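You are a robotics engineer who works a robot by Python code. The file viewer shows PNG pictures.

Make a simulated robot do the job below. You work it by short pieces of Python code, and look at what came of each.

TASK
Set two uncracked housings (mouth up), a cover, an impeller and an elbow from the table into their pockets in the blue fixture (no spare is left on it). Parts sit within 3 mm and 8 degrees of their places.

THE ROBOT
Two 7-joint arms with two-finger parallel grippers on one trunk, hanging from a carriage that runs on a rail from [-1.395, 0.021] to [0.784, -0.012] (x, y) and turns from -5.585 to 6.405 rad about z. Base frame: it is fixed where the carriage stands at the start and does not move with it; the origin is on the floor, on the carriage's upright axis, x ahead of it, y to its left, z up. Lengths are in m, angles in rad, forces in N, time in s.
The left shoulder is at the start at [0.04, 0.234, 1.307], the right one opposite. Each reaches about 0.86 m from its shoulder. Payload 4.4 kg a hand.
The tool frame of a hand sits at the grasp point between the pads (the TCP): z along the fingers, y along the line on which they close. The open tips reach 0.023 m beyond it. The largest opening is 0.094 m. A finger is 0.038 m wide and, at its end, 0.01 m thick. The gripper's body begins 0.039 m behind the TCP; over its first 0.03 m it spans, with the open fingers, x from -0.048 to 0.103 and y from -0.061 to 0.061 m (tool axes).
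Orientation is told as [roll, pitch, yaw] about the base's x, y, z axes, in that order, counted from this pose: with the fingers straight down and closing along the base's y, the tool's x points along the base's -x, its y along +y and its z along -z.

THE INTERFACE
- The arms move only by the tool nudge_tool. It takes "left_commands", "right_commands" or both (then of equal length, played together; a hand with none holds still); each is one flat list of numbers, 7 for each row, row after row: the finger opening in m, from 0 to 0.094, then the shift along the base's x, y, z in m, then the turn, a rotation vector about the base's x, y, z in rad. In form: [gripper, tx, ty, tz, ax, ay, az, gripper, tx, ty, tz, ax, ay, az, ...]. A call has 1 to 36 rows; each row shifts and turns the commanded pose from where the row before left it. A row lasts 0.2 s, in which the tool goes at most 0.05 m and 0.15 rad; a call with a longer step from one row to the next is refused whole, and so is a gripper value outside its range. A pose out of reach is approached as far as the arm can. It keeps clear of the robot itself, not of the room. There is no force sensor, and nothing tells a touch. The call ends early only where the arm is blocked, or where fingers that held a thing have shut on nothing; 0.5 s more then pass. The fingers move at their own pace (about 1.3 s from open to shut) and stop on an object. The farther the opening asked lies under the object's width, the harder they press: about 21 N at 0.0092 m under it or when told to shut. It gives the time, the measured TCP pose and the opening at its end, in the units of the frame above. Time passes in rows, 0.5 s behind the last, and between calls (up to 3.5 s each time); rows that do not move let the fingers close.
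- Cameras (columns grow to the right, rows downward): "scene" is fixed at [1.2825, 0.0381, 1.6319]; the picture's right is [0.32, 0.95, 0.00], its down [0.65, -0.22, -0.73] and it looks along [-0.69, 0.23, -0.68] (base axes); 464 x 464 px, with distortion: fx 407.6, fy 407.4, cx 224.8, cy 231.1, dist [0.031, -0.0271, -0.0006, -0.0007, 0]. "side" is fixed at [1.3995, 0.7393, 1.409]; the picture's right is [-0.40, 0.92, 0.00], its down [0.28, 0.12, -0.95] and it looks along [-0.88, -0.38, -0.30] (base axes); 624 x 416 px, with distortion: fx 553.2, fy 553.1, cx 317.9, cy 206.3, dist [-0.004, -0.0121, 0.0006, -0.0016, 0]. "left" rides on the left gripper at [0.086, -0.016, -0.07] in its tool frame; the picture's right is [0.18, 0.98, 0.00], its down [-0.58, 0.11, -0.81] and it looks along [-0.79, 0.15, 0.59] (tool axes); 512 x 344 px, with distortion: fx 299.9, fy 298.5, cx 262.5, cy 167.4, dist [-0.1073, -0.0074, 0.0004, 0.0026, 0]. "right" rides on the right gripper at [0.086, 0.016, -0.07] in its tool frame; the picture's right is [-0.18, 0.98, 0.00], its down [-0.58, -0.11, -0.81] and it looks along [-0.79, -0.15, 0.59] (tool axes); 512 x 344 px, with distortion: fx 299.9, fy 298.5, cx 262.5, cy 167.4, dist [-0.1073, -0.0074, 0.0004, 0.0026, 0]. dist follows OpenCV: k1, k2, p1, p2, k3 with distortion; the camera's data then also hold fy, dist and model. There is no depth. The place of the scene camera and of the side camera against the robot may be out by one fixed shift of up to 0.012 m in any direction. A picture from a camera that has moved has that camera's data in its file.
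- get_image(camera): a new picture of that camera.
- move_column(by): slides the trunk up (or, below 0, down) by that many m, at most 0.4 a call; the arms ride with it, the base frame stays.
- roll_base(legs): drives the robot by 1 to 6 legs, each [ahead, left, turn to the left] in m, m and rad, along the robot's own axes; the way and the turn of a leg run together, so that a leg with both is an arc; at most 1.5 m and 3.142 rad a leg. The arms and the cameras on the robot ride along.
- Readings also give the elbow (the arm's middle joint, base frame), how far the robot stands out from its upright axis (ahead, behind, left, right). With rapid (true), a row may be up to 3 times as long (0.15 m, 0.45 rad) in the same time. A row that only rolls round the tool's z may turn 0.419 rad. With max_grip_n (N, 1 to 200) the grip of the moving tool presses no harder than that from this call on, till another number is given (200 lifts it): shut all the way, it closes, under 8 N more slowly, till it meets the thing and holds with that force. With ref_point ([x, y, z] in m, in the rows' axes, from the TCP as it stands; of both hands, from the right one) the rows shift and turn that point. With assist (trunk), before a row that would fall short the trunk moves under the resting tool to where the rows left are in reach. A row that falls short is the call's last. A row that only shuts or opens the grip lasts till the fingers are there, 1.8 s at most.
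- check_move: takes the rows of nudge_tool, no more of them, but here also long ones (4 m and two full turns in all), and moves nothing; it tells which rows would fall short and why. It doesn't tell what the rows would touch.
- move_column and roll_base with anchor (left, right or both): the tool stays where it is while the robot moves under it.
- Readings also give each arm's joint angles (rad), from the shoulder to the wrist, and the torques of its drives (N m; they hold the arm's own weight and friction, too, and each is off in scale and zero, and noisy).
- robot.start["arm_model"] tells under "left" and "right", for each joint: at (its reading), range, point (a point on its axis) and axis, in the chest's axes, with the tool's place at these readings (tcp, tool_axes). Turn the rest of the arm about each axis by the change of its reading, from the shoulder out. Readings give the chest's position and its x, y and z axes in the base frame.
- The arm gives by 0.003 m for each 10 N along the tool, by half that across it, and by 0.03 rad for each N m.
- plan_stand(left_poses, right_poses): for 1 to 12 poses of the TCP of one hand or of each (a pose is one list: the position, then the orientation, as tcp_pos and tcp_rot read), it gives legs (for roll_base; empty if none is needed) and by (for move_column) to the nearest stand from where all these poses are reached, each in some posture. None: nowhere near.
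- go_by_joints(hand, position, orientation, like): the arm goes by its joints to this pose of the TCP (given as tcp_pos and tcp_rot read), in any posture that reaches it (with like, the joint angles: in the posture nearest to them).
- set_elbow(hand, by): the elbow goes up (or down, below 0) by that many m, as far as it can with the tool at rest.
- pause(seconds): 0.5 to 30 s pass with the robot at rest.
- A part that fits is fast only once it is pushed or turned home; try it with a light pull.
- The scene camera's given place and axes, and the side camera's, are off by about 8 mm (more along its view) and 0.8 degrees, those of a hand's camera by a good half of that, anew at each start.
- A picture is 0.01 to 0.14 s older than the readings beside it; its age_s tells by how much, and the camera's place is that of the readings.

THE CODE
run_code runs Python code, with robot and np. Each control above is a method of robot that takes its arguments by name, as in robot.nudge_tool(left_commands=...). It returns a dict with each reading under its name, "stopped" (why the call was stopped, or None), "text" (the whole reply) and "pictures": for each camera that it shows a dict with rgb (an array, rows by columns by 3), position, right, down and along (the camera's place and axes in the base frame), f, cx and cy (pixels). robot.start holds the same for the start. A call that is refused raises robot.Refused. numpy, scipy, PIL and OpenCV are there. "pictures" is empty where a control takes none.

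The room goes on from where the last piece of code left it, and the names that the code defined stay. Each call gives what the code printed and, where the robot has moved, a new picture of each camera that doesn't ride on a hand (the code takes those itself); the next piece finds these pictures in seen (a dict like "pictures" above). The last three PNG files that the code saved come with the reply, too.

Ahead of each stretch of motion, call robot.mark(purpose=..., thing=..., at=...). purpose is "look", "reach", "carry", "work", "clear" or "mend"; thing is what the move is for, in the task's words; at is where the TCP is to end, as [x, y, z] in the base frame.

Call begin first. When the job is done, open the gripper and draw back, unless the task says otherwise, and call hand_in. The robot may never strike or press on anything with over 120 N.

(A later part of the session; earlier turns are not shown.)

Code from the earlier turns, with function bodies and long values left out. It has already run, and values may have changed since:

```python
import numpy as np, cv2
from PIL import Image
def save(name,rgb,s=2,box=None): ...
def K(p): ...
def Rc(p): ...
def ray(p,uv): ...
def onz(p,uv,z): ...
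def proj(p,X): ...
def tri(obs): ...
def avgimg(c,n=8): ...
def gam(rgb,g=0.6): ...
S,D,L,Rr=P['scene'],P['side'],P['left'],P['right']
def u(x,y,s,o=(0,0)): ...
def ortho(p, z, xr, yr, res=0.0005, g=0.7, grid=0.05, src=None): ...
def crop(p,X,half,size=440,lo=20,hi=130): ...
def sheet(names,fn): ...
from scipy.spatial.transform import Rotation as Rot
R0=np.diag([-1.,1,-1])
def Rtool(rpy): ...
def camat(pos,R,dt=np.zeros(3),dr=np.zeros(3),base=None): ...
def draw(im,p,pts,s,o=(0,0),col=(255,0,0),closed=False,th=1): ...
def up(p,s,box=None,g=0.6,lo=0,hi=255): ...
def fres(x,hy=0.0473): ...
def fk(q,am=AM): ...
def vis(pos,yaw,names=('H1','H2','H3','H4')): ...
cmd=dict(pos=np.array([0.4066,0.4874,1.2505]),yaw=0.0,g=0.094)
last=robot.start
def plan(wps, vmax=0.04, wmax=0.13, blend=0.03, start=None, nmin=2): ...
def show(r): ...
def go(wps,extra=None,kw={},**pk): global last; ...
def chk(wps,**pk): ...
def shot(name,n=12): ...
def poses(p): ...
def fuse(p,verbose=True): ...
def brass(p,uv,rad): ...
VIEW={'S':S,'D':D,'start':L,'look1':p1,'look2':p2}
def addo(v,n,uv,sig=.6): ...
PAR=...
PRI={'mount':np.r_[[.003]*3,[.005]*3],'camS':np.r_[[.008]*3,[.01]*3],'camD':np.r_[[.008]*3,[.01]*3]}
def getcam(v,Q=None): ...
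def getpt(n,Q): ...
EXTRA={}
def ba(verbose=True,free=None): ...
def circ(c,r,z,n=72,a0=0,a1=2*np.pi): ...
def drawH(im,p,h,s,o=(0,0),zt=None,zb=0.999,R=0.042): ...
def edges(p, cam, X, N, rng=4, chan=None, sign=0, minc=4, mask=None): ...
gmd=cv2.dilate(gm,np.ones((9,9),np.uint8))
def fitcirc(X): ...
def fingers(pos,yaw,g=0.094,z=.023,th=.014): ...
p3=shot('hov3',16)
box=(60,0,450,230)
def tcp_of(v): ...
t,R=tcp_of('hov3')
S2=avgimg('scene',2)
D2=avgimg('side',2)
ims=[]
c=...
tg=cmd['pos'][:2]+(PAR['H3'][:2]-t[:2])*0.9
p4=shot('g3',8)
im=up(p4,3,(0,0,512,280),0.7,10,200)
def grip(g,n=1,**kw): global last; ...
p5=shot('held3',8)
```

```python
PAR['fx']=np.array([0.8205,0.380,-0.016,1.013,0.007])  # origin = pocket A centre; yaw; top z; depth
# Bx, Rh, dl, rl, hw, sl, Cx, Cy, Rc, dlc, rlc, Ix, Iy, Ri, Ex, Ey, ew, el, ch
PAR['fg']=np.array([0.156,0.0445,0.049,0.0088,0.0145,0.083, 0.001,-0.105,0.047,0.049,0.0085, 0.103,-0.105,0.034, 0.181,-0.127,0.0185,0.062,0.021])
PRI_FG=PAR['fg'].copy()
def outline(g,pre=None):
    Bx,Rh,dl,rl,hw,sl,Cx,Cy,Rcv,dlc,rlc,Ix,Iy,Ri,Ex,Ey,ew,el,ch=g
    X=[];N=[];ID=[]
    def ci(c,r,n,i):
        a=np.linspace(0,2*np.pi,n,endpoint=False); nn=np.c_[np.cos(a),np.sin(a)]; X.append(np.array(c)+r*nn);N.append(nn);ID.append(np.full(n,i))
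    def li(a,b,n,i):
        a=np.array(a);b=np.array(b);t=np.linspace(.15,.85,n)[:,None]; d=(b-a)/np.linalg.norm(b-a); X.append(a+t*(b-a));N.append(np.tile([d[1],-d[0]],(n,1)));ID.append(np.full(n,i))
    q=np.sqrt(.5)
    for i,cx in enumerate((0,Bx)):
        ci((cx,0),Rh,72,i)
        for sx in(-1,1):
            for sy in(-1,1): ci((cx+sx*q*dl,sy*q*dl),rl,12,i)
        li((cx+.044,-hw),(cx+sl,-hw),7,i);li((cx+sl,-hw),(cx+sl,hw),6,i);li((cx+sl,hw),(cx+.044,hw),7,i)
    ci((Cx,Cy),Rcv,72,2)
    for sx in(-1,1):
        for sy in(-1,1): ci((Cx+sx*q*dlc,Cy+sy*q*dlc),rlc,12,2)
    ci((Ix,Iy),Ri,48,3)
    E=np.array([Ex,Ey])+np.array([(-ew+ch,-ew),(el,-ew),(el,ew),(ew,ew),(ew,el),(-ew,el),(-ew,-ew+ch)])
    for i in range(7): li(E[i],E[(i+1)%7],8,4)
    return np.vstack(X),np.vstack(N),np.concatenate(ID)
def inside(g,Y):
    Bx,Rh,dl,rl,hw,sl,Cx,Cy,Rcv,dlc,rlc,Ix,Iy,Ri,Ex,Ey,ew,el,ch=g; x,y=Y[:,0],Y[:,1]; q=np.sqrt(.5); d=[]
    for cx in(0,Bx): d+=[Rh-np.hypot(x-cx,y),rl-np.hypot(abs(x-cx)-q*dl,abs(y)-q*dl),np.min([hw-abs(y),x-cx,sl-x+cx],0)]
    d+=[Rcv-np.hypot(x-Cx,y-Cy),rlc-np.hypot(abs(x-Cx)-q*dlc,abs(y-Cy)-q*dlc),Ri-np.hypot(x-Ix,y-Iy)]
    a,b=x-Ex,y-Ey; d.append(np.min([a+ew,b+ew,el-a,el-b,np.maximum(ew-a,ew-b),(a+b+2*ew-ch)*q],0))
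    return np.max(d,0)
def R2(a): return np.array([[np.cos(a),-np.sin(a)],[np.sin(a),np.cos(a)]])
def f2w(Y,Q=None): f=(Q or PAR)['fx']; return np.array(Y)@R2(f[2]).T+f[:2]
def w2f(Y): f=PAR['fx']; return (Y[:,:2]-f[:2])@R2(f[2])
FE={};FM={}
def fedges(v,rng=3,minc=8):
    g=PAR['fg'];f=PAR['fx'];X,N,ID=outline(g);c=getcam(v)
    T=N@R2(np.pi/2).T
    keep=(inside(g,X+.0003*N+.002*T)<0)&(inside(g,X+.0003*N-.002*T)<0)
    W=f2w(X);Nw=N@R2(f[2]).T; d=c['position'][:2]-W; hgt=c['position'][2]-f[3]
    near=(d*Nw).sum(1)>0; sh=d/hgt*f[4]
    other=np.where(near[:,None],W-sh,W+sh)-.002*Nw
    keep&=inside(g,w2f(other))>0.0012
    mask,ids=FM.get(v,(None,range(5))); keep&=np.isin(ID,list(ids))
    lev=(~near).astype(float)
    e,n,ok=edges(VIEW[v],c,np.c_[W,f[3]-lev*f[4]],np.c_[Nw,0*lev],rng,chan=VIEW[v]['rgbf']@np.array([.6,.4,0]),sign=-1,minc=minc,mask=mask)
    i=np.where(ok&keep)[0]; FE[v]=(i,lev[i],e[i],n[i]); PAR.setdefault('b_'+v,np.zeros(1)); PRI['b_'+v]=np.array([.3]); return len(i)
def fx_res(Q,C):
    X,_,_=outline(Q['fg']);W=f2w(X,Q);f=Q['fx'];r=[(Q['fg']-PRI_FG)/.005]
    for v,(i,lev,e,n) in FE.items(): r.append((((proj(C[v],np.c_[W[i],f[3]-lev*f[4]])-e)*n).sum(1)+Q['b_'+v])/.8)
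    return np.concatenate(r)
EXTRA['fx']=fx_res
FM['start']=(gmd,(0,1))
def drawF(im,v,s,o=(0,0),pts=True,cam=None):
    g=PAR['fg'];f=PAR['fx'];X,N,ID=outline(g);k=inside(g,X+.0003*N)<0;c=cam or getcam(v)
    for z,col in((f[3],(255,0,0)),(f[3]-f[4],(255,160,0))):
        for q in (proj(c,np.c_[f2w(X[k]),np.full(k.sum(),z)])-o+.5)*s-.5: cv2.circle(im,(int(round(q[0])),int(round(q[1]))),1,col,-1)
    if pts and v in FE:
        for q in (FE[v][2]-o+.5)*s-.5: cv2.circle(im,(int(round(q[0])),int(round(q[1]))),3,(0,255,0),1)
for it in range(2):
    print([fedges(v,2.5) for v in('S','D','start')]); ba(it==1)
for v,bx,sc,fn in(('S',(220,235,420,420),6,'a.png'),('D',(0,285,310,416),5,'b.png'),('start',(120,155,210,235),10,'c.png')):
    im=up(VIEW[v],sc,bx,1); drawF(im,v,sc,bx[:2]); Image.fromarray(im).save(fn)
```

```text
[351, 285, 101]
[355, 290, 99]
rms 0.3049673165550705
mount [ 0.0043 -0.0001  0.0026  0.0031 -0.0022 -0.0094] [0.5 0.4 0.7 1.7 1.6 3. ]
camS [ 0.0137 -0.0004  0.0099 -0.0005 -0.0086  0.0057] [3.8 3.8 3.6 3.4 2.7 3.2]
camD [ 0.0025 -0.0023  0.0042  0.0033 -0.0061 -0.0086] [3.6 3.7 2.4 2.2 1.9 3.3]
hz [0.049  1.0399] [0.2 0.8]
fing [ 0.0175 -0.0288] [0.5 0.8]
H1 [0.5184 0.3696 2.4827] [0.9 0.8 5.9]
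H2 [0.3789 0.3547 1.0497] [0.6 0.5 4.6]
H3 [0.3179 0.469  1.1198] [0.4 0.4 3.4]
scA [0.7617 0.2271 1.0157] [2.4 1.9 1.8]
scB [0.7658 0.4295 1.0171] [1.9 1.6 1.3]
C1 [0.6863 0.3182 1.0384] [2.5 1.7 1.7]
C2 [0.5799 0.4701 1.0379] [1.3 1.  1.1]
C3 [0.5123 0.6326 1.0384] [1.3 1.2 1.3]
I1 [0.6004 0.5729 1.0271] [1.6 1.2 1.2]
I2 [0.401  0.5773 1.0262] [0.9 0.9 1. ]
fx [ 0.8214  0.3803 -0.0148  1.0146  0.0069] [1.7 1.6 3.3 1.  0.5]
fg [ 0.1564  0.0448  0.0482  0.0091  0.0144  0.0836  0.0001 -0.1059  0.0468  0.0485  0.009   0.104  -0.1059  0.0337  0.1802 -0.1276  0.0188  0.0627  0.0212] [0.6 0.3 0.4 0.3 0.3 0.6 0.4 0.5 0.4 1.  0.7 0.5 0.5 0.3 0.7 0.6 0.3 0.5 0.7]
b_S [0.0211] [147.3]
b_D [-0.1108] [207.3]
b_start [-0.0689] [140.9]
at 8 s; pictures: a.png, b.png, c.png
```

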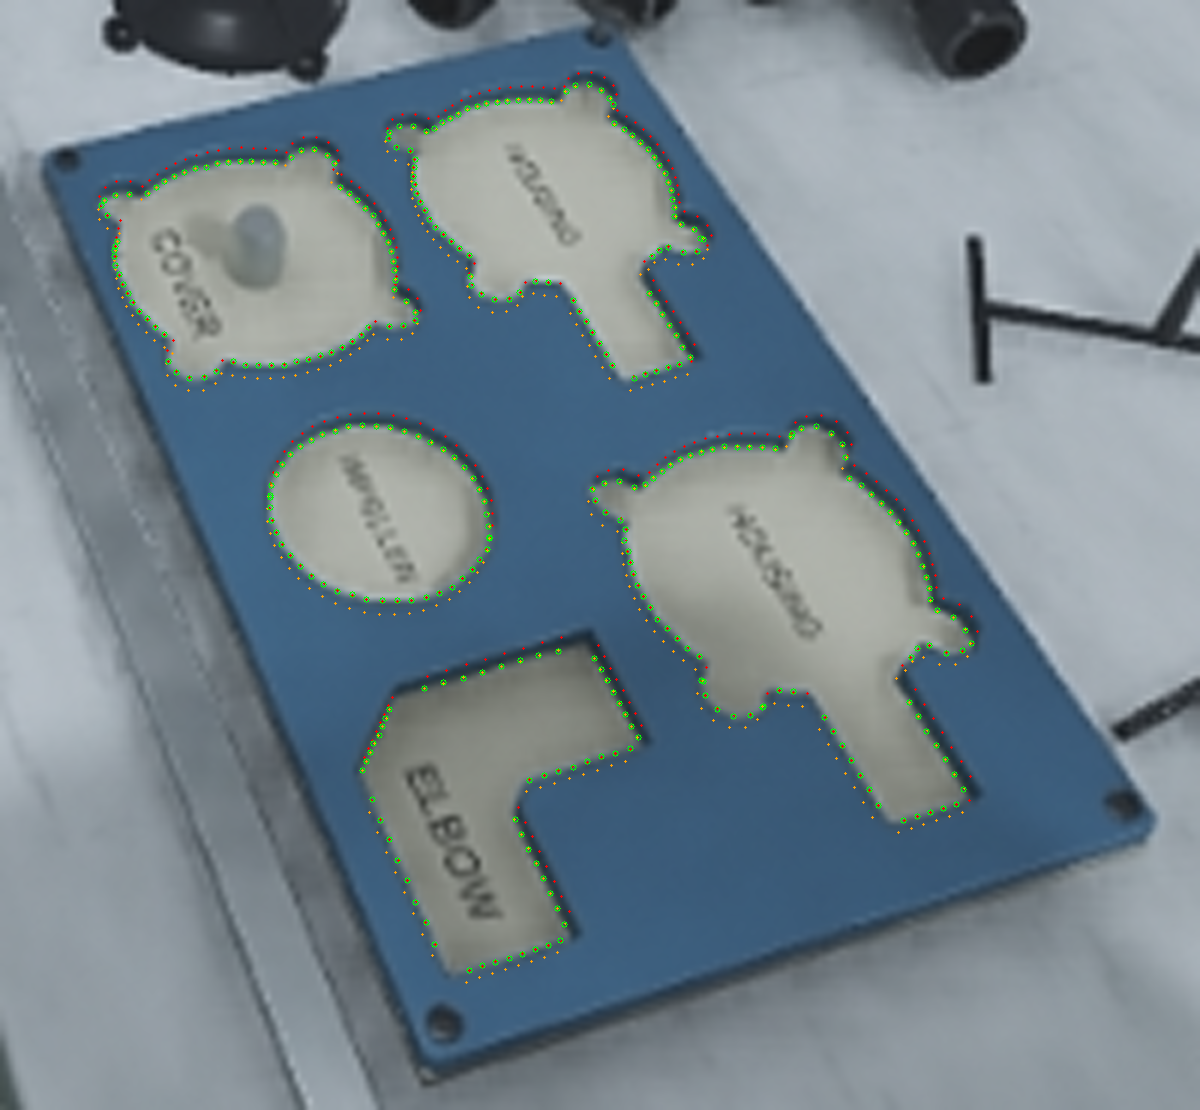

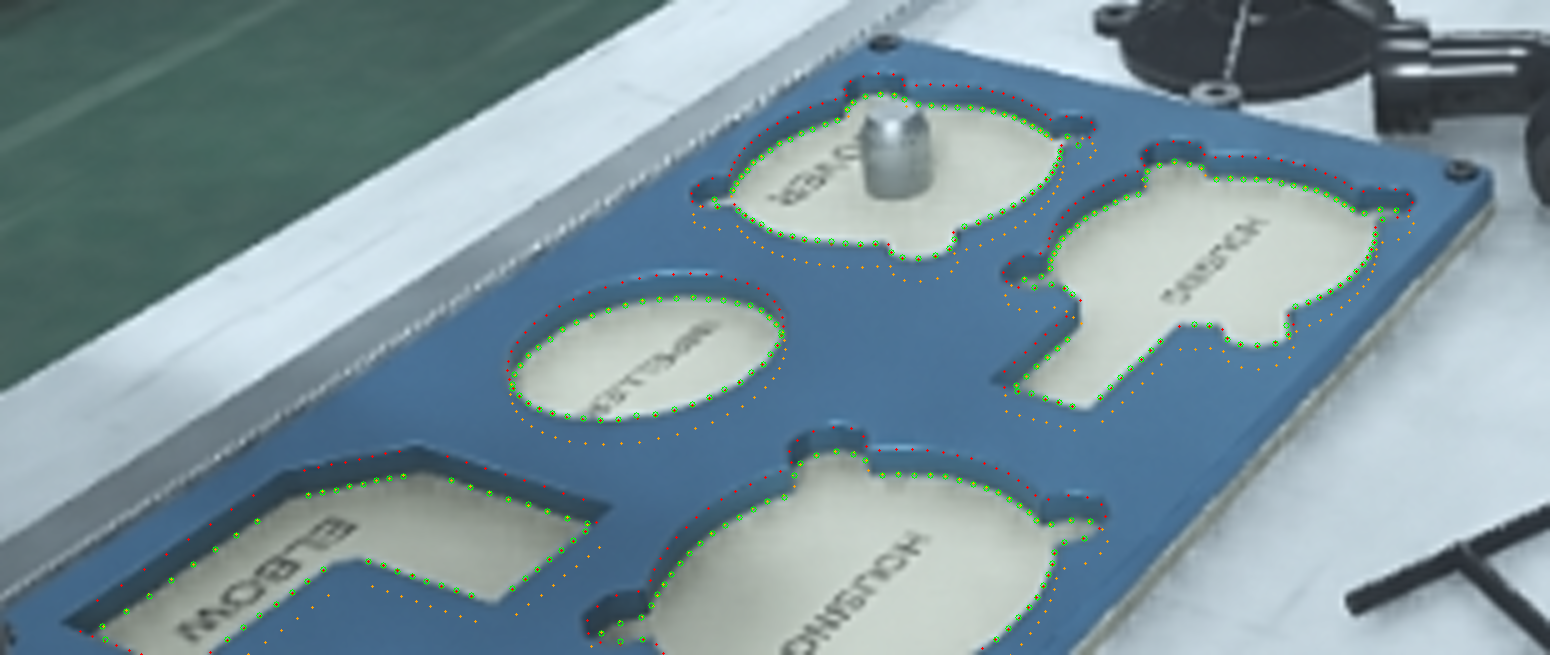

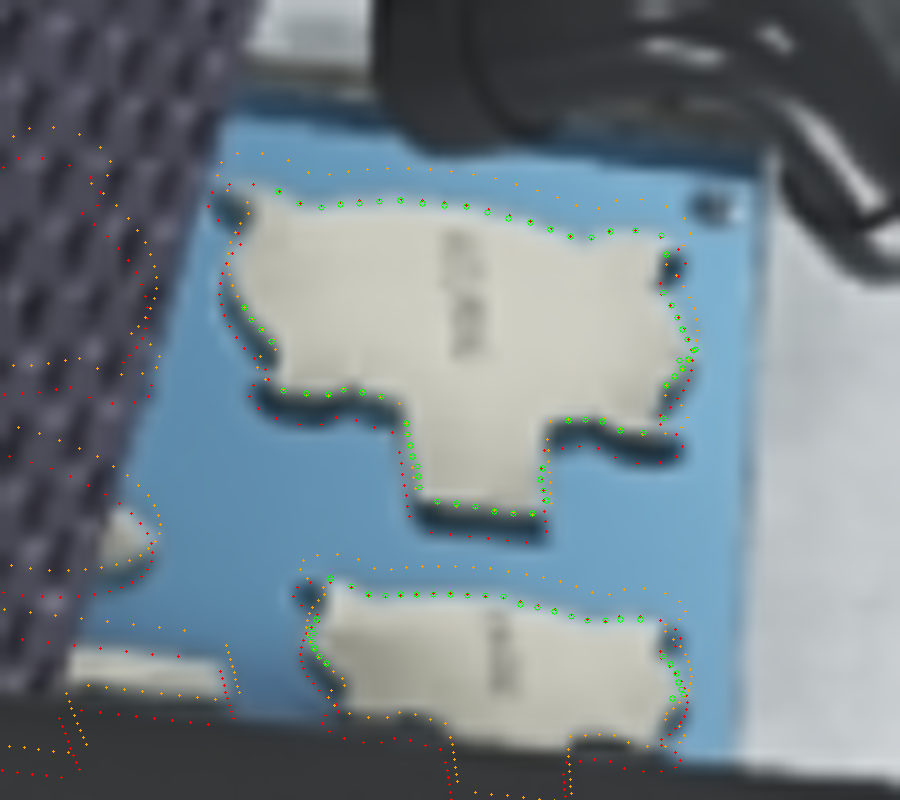

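```python
FY=float(np.degrees(PAR['fx'][2])); print(FY)
robot.mark(purpose='carry',thing='first uncracked housing',at=[0.821,0.380,1.049])
x,y,_=cmd['pos']; G=0.076
w=[(x,y,1.125,64.1,G),(0.56,0.40,1.125,FY,G)]
r=chk(w)
if 'every row' in r['text']:
    go(w,blend=0.03,wmax=0.145,vmax=0.045)
    b0=np.array(last['robot x, y, heading']); t0=np.array(last['left_tcp_pos'])
    last=robot.roll_base(legs=[[0.2,0,0]]); show(last); print(last['text'])
```

```text
-0.845858200689061
13 every row is in reach
{'stopped': None, 'clock': 11.3, 'left_tcp_pos': [0.5614, 0.4007, 1.1256], 'left_tcp_rot': [0.003, -0.002, -0.014], 'left_opening': 0.0884, 'left_joint angles': [1.075, 0.92, -0.869, 1.543, 1.255, -1.845, 0.459], 'left_joint torques': [19.76, 6.42, 7.78, 3.32, -0.09, -0.01, 0.04], 'left_elbow': [0.2679, 0.5198, 1.2089], 'robot x, y, heading': [-0.0, 0.0023, 0.001], 'chest position': [-0.0001, 0.0009, 1.3068]}
rows 12 err mm [1.4 0.7 0.6] yaw -0.8021409131831525
{'stopped': None, 'clock': 13.2, 'left_tcp_pos': [0.7581, 0.3965, 1.1247], 'left_tcp_rot': [0.001, -0.001, -0.011], 'left_opening': 0.0884, 'left_joint angles': [1.073, 0.92, -0.867, 1.543, 1.255, -1.845, 0.461], 'left_joint torques': [20.68, 5.98, 7.7, 2.75, -0.02, -0.23, -0.04], 'left_elbow': [0.4617, 0.514, 1.2084], 'robot x, y, heading': [0.1982, -0.0037, 0.002], 'chest position': [0.1965, -0.0022, 1.3076]}
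clock: 13.2
left_tcp_pos: [0.7581, 0.3965, 1.1247]
left_tcp_rot: [0.001, -0.001, -0.011]
left_opening: 0.0884
left_joint angles: [1.073, 0.92, -0.867, 1.543, 1.255, -1.845, 0.461]
left_joint torques: [20.68, 5.98, 7.7, 2.75, -0.02, -0.23, -0.04]
left_elbow: [0.4617, 0.514, 1.2084]
right_tcp_pos: [0.8185, 0.0037, 1.3551]
right_tcp_rot: [0.0, 0.0, 0.002]
right_opening: 0.0938
right_joint angles: [1.827, 0.017, -1.353, 0.857, -1.515, 1.904, -2.264]
right_joint torques: [24.16, 2.0, 2.5, -0.47, -0.05, 0.3, 0.25]
right_elbow: [0.5995, -0.2118, 1.4097]
trunk travel left (down, up): [-0.444, 0.326]
robot x, y, heading: [0.1982, -0.0037, 0.002]
stands out: [0.676, 0.094, 0.599, 0.297]
chest position: [0.1965, -0.0022, 1.3076]
chest axes: [[1.0, 0.0011, 0.0004], [-0.0011, 1.0, -0.0002], [-0.0004, 0.0002, 1.0]]
at 13 s; pictures: scene, side
```

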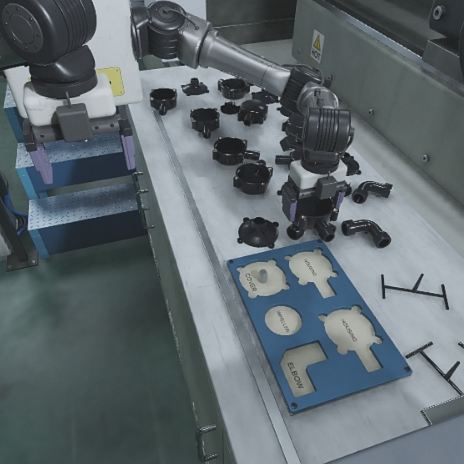

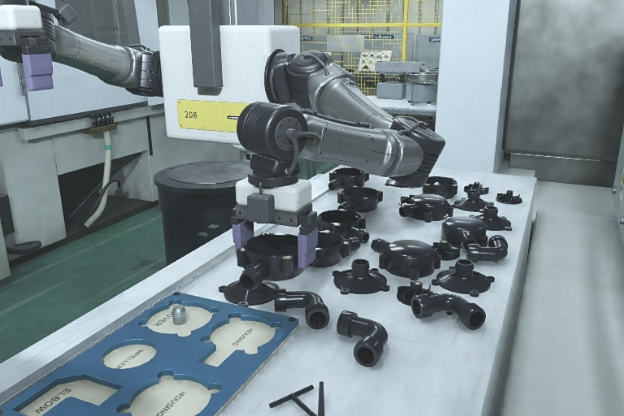

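```python
cmd['pos']=cmd['pos']+np.array([0.1974,-0.003,0]); cmd['yaw']+=0.06
p6=shot('c1',12); fuse(p6); VIEW['c1']=p6
im=up(p6,3,(0,0,512,280),0.7,10,230); drawF(im,'c1',3); Image.fromarray(im).save('a.png')
S2=avgimg('scene',2);D2=avgimg('side',2)
Image.fromarray(np.hstack([crop(p,cmd['pos']-[0,0,.02],0.08,700,15,170) for p in(S2,D2)])).save('b.png')
```

```text
c1 [[0.7, -0.5, -0.3], [0.5, 1.0, -0.9], [-0.3, 1.2, -0.1]] [[1.0, -1.0, 2.7], [1.2, -2.9, 2.7], [1.9, -1.1, 1.1]]
at 13 s; pictures: a.png, b.png
```

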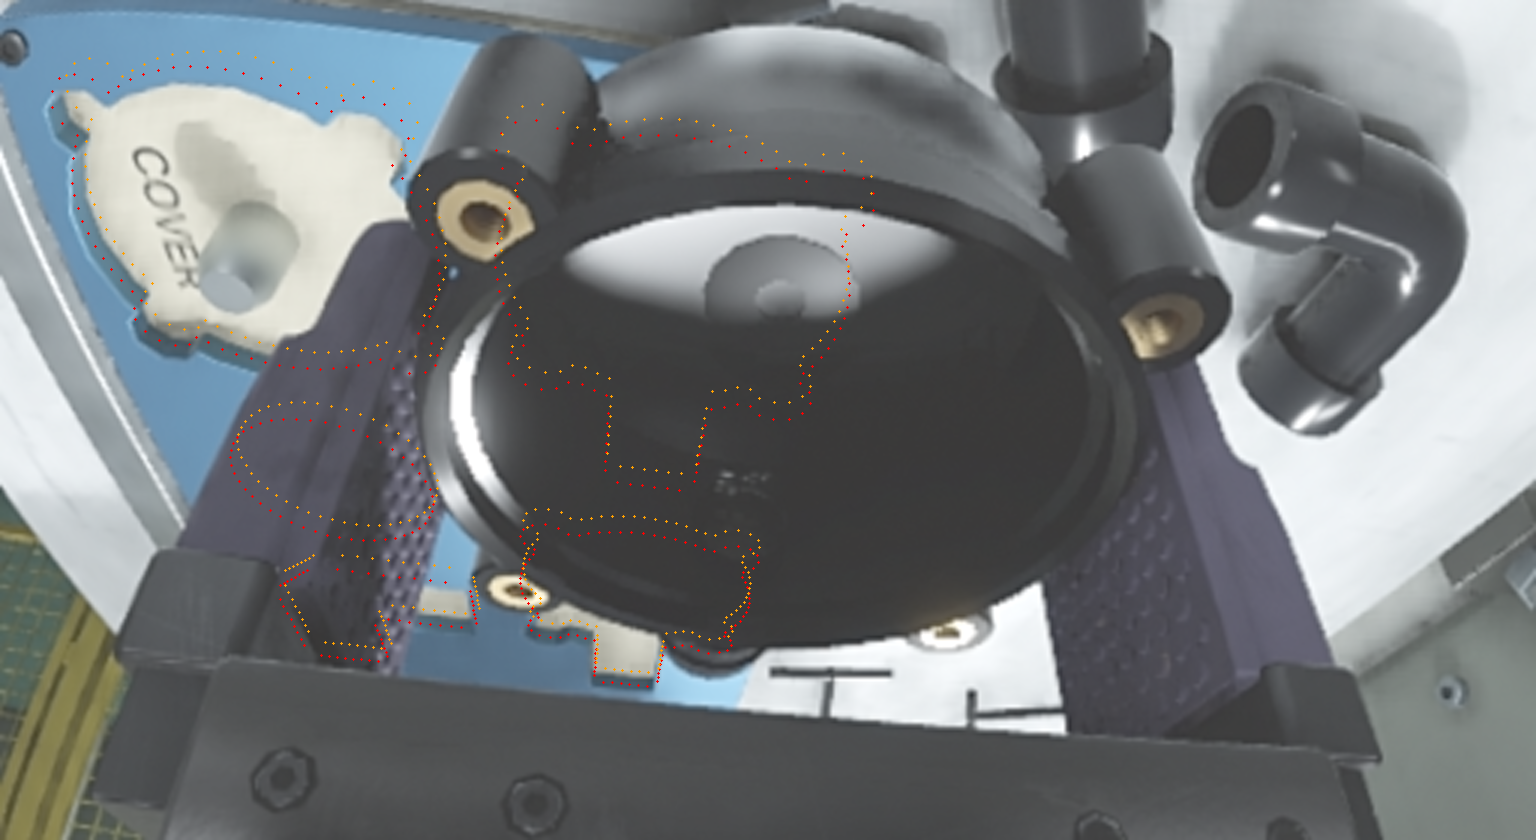

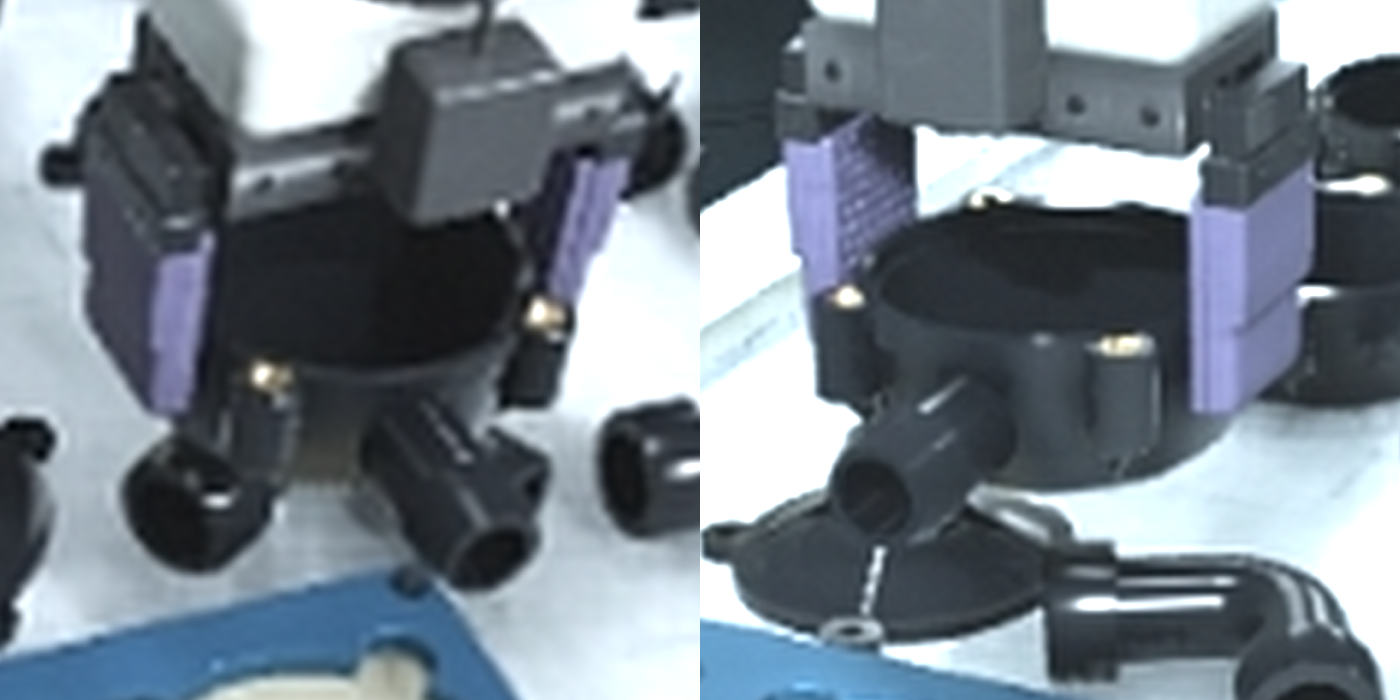

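```python
def tcpQ(v,Q):
    p=VIEW[v]; x=Q.get('v_'+v,np.zeros(6)); t=p['T'][0]+x[:3]; R=Rot.from_rotvec(x[3:]).as_matrix()@p['T'][1]
    if 'st' in p:
        o=Q[p['st']]; Rz=Rot.from_rotvec([0,0,o[2]]).as_matrix(); c=np.array([.8,.38,0]); t=Rz@(t-c)+c+[o[0],o[1],0]; R=Rz@R
    return t,R
def tcp_of(v): return tcpQ(v,PAR)
def getcam(v,Q=None):
    Q=Q or PAR; p=VIEW[v]
    if 'T' not in p:
        x=Q['cam'+v[0]]; q=dict(p); q['position']=p['position']+x[:3]; q['right'],q['down'],q['along']=Rc(p)@Rot.from_rotvec(x[3:]).as_matrix().T; return q
    t,R=tcpQ(v,Q); return camat(t,R,Q['mount'][:3],Q['mount'][3:],p)
def getpt(n,Q):
    if isinstance(n,tuple):
        r,z=Q['hz']
        if len(n)==3: # held: (param, k, view)
            h=Q[n[0]]; a=np.pi/4+n[1]*np.pi/2; t,R=tcpQ(n[2],Q)
            return t+R@R0@(h[:3]+Rot.from_rotvec(h[3:]).apply([r*np.cos(a),r*np.sin(a),0]))
        h=Q[n[0]]; a=h[2]+np.pi/4+n[1]*np.pi/2; return np.array([h[0]+r*np.cos(a),h[1]+r*np.sin(a),z])
    return Q[n]
PAR['st1']=np.zeros(3);PRI['st1']=np.array([.003,.002,.002]); p6['st']='st1'
PAR['h3']=np.array([0,0,-.003,0,0,0.])
for k,xy in [(2,(484,221)),(1,(1160,324)),(3,(517,591)),(0,(947,632))]: addo('c1',('h3',k,'c1'),u(*xy,3),.5)
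def uncrop(p,X,half,size,xy):
    uv=proj(p,X)[0]; d=np.dot(np.array(X)-p['position'],p['along']); s=size/(2*half/d*p['f']); return uv+(np.array(xy)-size/2)/s
Xc=cmd['pos']-[0,0,.02]
for k,xy in[(3,(268,376)),(0,(543,312))]: addo('S',('h3',k,'c1'),uncrop(S2,Xc,.08,700,xy),.5)
for k,xy in[(3,(146,297)),(0,(424,345)),(2,(289,200))]: addo('D',('h3',k,'c1'),uncrop(D2,Xc,.08,700,xy),.5)
addo('c1','scA',u(12,48,3),.8)
def polymask(polys,s,o=(0,0)):
    m=np.ones((344,512),np.uint8)
    for pl in polys: cv2.fillPoly(m,[np.round(np.array(pl)/s+o).astype(np.int32)],0)
    return m
FM['c1']=(polymask([[(0,0),(400,0),(400,205),(355,215),(300,320),(270,335),(230,400),(0,400)],[(425,570),(470,570),(480,640),(420,640)],[(525,618),(590,622),(665,645),(665,695),(525,690)]],3),range(5))
ba(False)
print(fedges('c1',6)); ba(False); print(fedges('c1',2.5)); ba()
im=up(p6,3,(0,0,512,280),0.7,10,230); drawF(im,'c1',3); Image.fromarray(im).save('a.png')
for v in VIEW:
    if 'v_'+v in PAR: print(v,np.round(PAR['v_'+v]*1000,1))
```

```text
80
81
rms 0.3085172186340474
mount [ 0.0045  0.0001  0.0026  0.0036 -0.0023 -0.0085] [0.5 0.4 0.7 1.4 1.3 2.6]
camS [ 0.0159 -0.001   0.0111 -0.0021 -0.0078  0.0051] [3.4 3.4 3.  3.  2.3 2.8]
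camD [ 0.0052 -0.0035  0.0039  0.0032 -0.005  -0.0102] [3.3 3.2 2.  1.8 1.6 2.9]
hz [0.049  1.0399] [0.2 0.8]
fing [ 0.0176 -0.0288] [0.5 0.8]
H1 [0.5185 0.3693 2.4818] [0.8 0.7 5.6]
H2 [0.3789 0.3545 1.0489] [0.6 0.5 4.4]
H3 [0.3179 0.4689 1.1191] [0.4 0.4 3.1]
scA [0.7635 0.2269 1.0163] [1.7 1.5 1.2]
scB [0.7667 0.4289 1.0169] [1.8 1.4 1.2]
C1 [0.6869 0.3176 1.0384] [2.4 1.5 1.7]
C2 [0.5803 0.4698 1.0378] [1.3 1.  1.1]
C3 [0.5127 0.6326 1.0382] [1.2 1.1 1.2]
I1 [0.6009 0.5727 1.027 ] [1.5 1.1 1.2]
I2 [0.4012 0.5773 1.0262] [0.9 0.9 1. ]
fx [ 0.8224  0.3796 -0.0155  1.0144  0.0068] [1.6 1.3 2.9 0.9 0.4]
fg [ 0.1567  0.0448  0.0483  0.0091  0.0144  0.0838 -0.     -0.1061  0.0468  0.0485  0.0091  0.1042 -0.106   0.0338  0.1806 -0.1277  0.0187  0.0628  0.0211] [0.6 0.3 0.4 0.3 0.3 0.5 0.4 0.4 0.3 0.6 0.4 0.5 0.5 0.3 0.7 0.5 0.3 0.4 0.7]
b_S [0.0344] [107.7]
b_D [-0.1008] [146.1]
b_start [-0.0527] [116.7]
st1 [-0.0035  0.0012 -0.    ] [1.4 1.2 1.6]
h3 [-0.0006  0.0001 -0.0028 -0.0036 -0.0045  0.0037] [0.5 0.3 0.7 4.5 3.8 3.8]
b_c1 [-0.0762] [189.8]
start [-0.1 -0.3 -0.2 -0.4  0.2 -0.3]
look1 [-0.2  0.7 -0.1  0.4 -0.3  0.6]
look2 [ 0.3  0.3  0.2 -0.3 -0.   0. ]
hov3 [ 0.1 -0.4  0.1  0.3  0.2 -0.2]
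g3 [-0.1 -0.3  0.1  0.   0.   0.2]
c1 [-0.1  0.1 -0.1 -0.1  0.2  0. ]
at 13 s; pictures: a.png
```

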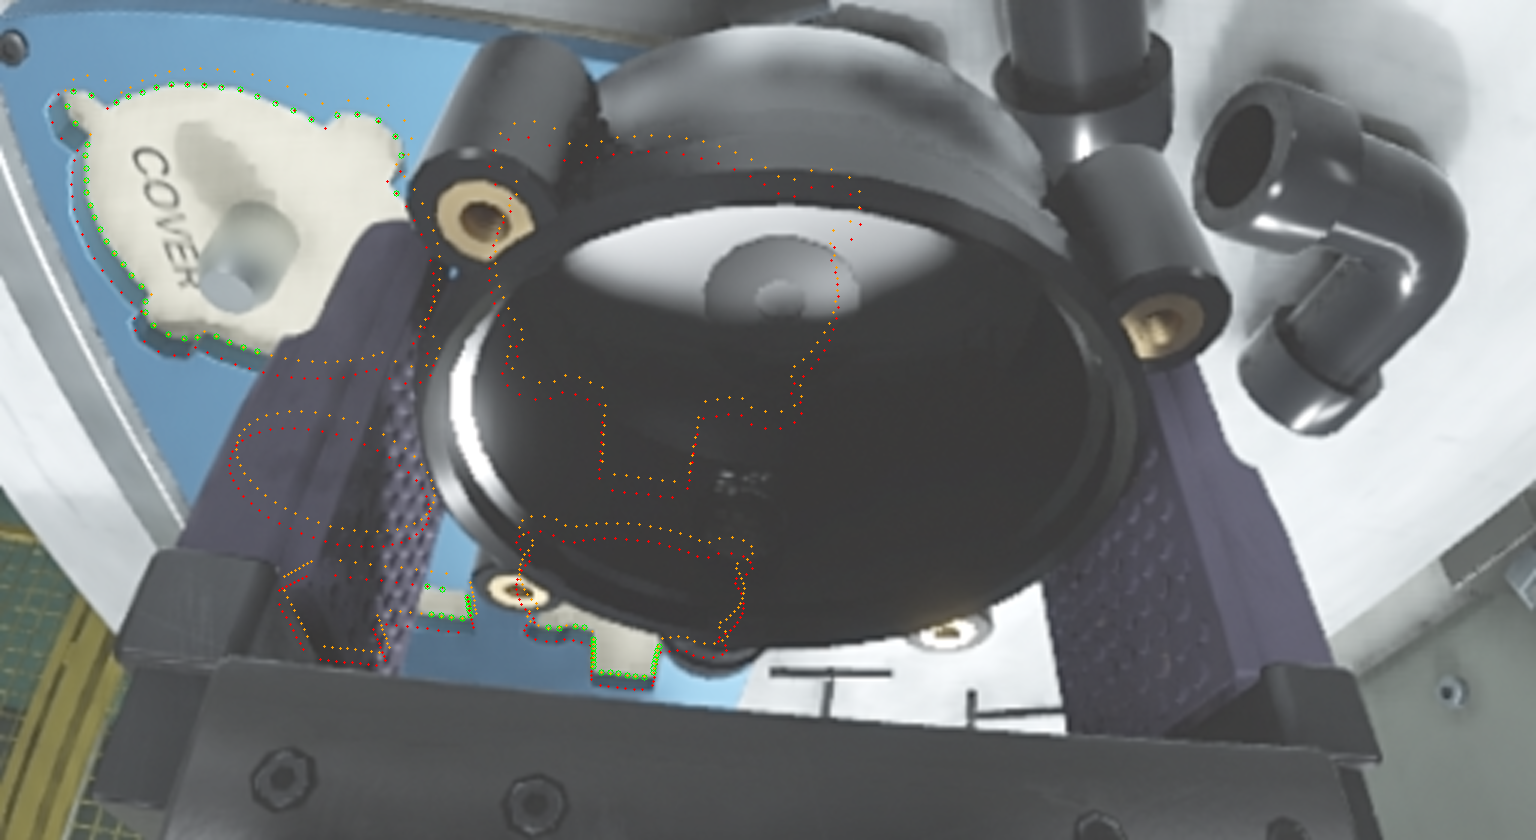

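```python
def heldc(v,h):
    t,R=tcp_of(v); return t+R@R0@PAR[h][:3], np.degrees(Rot.from_matrix(R@R0@Rot.from_rotvec(PAR[h][3:]).as_matrix()).as_euler('xyz'))
c,e=heldc('c1','h3'); FY=float(np.degrees(PAR['fx'][2]))
tg=cmd['pos'][:2]+PAR['fx'][:2]-c[:2]; yw=cmd['yaw']+FY-e[2]; print(c,e,tg,yw)
robot.mark(purpose='carry',thing='first uncracked housing',at=[float(tg[0]),float(tg[1]),1.049])
go([(*tg,1.10,yw,G),(*tg,1.066,yw,G)],blend=0.025,vmax=0.03)
p7=shot('c2',12); fuse(p7); p7['st']='st1'; VIEW['c2']=p7
im=up(p7,3,(0,0,512,280),0.7,10,230); drawF(im,'c2',3); Image.fromarray(im).save('a.png')
S2=avgimg('scene',2);D2=avgimg('side',2);Xc=cmd['pos']-[0,0,.02]
Image.fromarray(np.hstack([crop(p,Xc,0.08,700,15,220) for p in(S2,D2)])).save('b.png')
bx=(255,305,315,365); im=up(D,12,bx,1)
for z,col in((1.0144,(255,0,0)),(1.0076,(255,160,0)),(1.000,(0,255,0))): draw(im,getcam('D'),np.c_[f2w([(-.05,.0565),(-.01,.0565)]),[z,z]],12,bx[:2],col)
bx=(275,370,335,430); im2=up(S,12,bx,1)
for z,col in((1.0144,(255,0,0)),(1.0076,(255,160,0)),(1.000,(0,255,0))): draw(im2,getcam('S'),np.c_[f2w([(.258,-.14),(.258,-.12)]),[z,z]],12,bx[:2],col)
Image.fromarray(np.hstack([im,im2])).save('c.png')
```

```text
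[0.75355393 0.39859522 1.1217216 ] [-0.15223033 -0.3330005  -0.46017018] [0.82620656 0.37799654] -1.2121659314049475
{'stopped': None, 'clock': 14.7, 'left_tcp_pos': [0.8271, 0.3772, 1.065], 'left_tcp_rot': [0.004, 0.004, -0.023], 'left_opening': 0.0884, 'left_joint angles': [1.105, 0.717, -0.932, 1.206, 1.129, -1.731, 0.319], 'left_joint torques': [23.4, 5.01, 7.04, 4.31, -0.02, -0.08, 0.02], 'left_elbow': [0.5123, 0.4588, 1.1896], 'robot x, y, heading': [0.1915, -0.0049, 0.001], 'chest position': [0.1966, -0.0021, 1.3076]}
rows 6 err mm [ 0.9 -0.8 -1. ] yaw -1.3178029288008934
c2 [[0.9, -0.8, -1.0], [1.4, -0.0, -1.0], [-0.4, -0.0, -0.5]] [[4.1, 3.9, -1.9], [1.1, 2.0, 0.3], [1.9, 3.5, -1.3]]
at 15 s; pictures: scene, side, a.png, b.png, c.png
```

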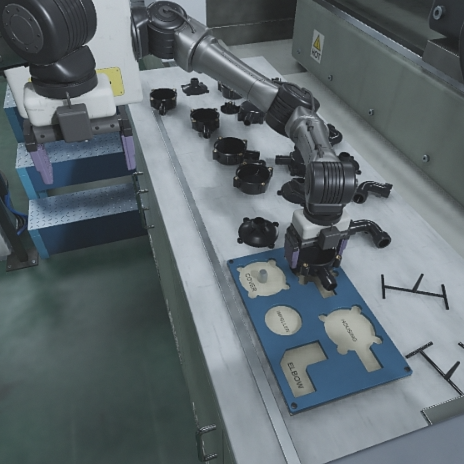

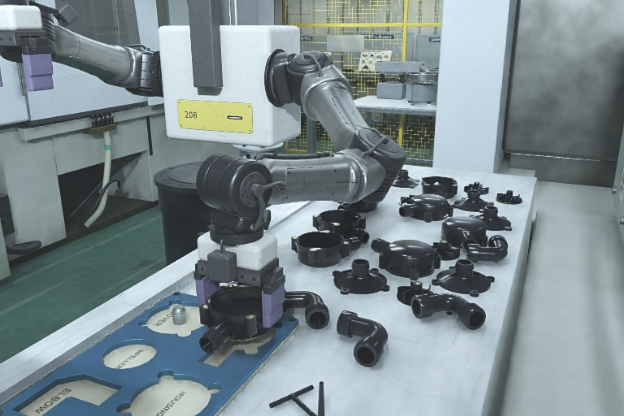

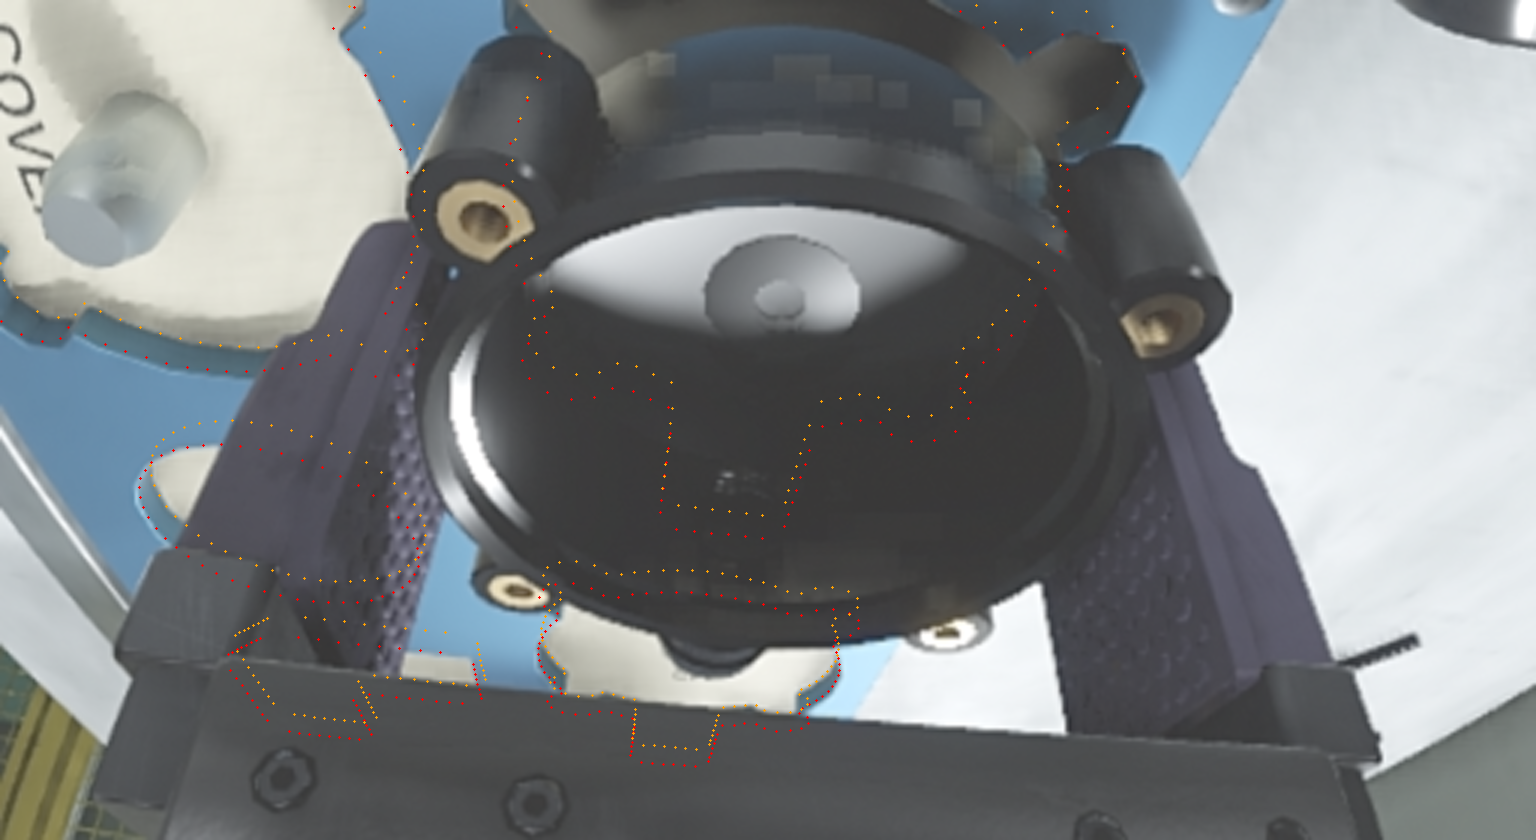

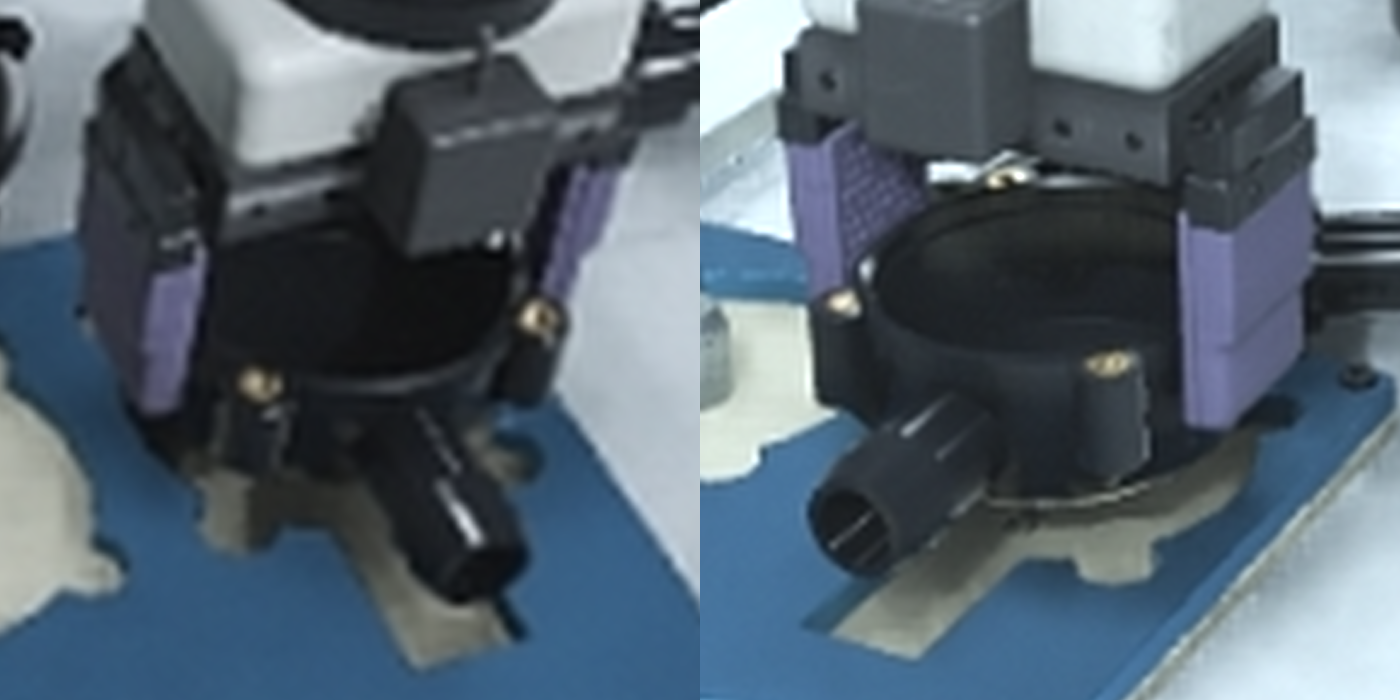

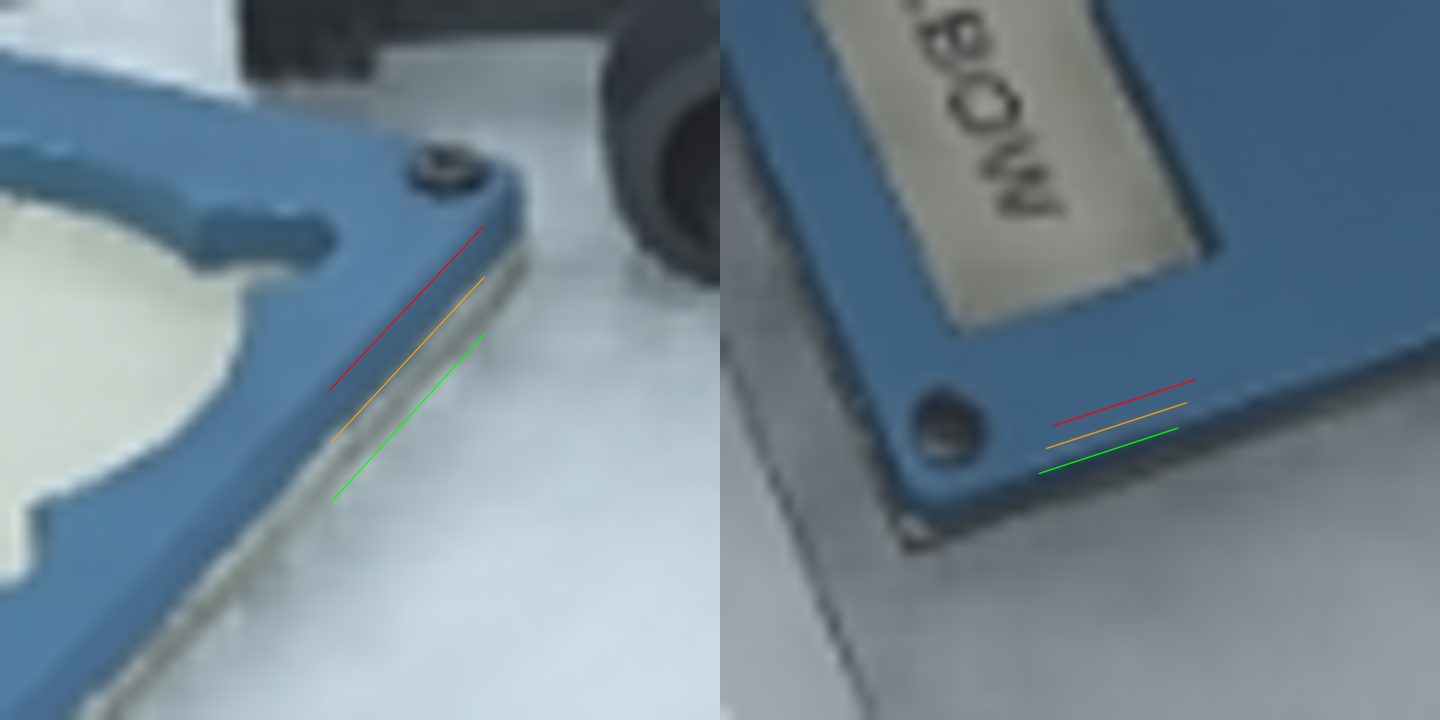

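```python
for k,xy in[(3,(260,386)),(0,(540,318))]: addo('S',('h3',k,'c2'),uncrop(S2,Xc,.08,700,xy),.5)
for k,xy in[(3,(141,303)),(0,(408,363)),(2,(306,177))]: addo('D',('h3',k,'c2'),uncrop(D2,Xc,.08,700,xy),.5)
FM['c2']=(polymask([[(0,0),(430,0),(430,120),(400,170),(355,215),(300,320),(270,335),(170,530),(0,530)],[(535,625),(580,625),(580,685),(535,685)],[(790,655),(850,650),(850,705),(790,702)],[(410,640),(490,640),(490,678),(410,672)]],3),range(5))
print(fedges('c2',3)); ba(False)
c,e=heldc('c2','h3'); FY=float(np.degrees(PAR['fx'][2])); print(c,e,PAR['fx'],PAR['st1'],PAR['v_c2'],FY)
d=PAR['fx'][:2]-c[:2]; print(d*1000)
assert np.linalg.norm(d)<0.003
tg=cmd['pos'][:2]+d
go([(*tg,1.060,cmd['yaw'],G),(*tg,1.049,cmd['yaw'],G)],blend=0.003,vmax=0.007)
p8=shot('c3',8); fuse(p8); p8['st']='st1'; VIEW['c3']=p8
im=up(p8,3,(0,0,512,280),0.7,10,230); drawF(im,'c3',3); Image.fromarray(im).save('a.png')
S2=avgimg('scene',2);D2=avgimg('side',2);Xc=cmd['pos']-[0,0,.02]
Image.fromarray(np.hstack([crop(p,Xc,0.08,700,15,220) for p in(S2,D2)])).save('b.png')
```

```text
54
[0.82211808 0.37888626 1.06264103] [-0.15887939 -0.03324976 -0.99278366] [ 0.8227475   0.37947835 -0.01532995  1.01415101  0.00678528] [-0.00378562  0.00105216  0.00031528] [-0.00033086 -0.00003258  0.00006343 -0.00057284  0.00082663  0.00029023] -0.8783411703594535
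[0.62941884 0.5920851 ]
{'stopped': None, 'clock': 16.1, 'left_tcp_pos': [0.8255, 0.3805, 1.0492], 'left_tcp_rot': [0.004, 0.004, -0.023], 'left_opening': 0.0884, 'left_joint angles': [1.084, 0.712, -0.935, 1.189, 1.119, -1.7, 0.307], 'left_joint torques': [23.08, 5.29, 6.71, 4.21, -0.06, -0.02, 0.04], 'left_elbow': [0.5097, 0.4569, 1.1825], 'robot x, y, heading': [0.1915, -0.0049, 0.001], 'chest position': [0.1966, -0.002, 1.3076]}
rows 5 err mm [-1.3  1.9  0.2] yaw -1.3178029288008934
c3 [[-1.3, 1.9, 0.2], [0.2, 1.4, -1.0], [-0.5, 0.9, 0.5]] [[4.1, 3.9, -1.9], [0.5, 1.2, 2.3], [1.1, 1.6, -2.2]]
at 16 s; pictures: scene, side, a.png, b.png
```

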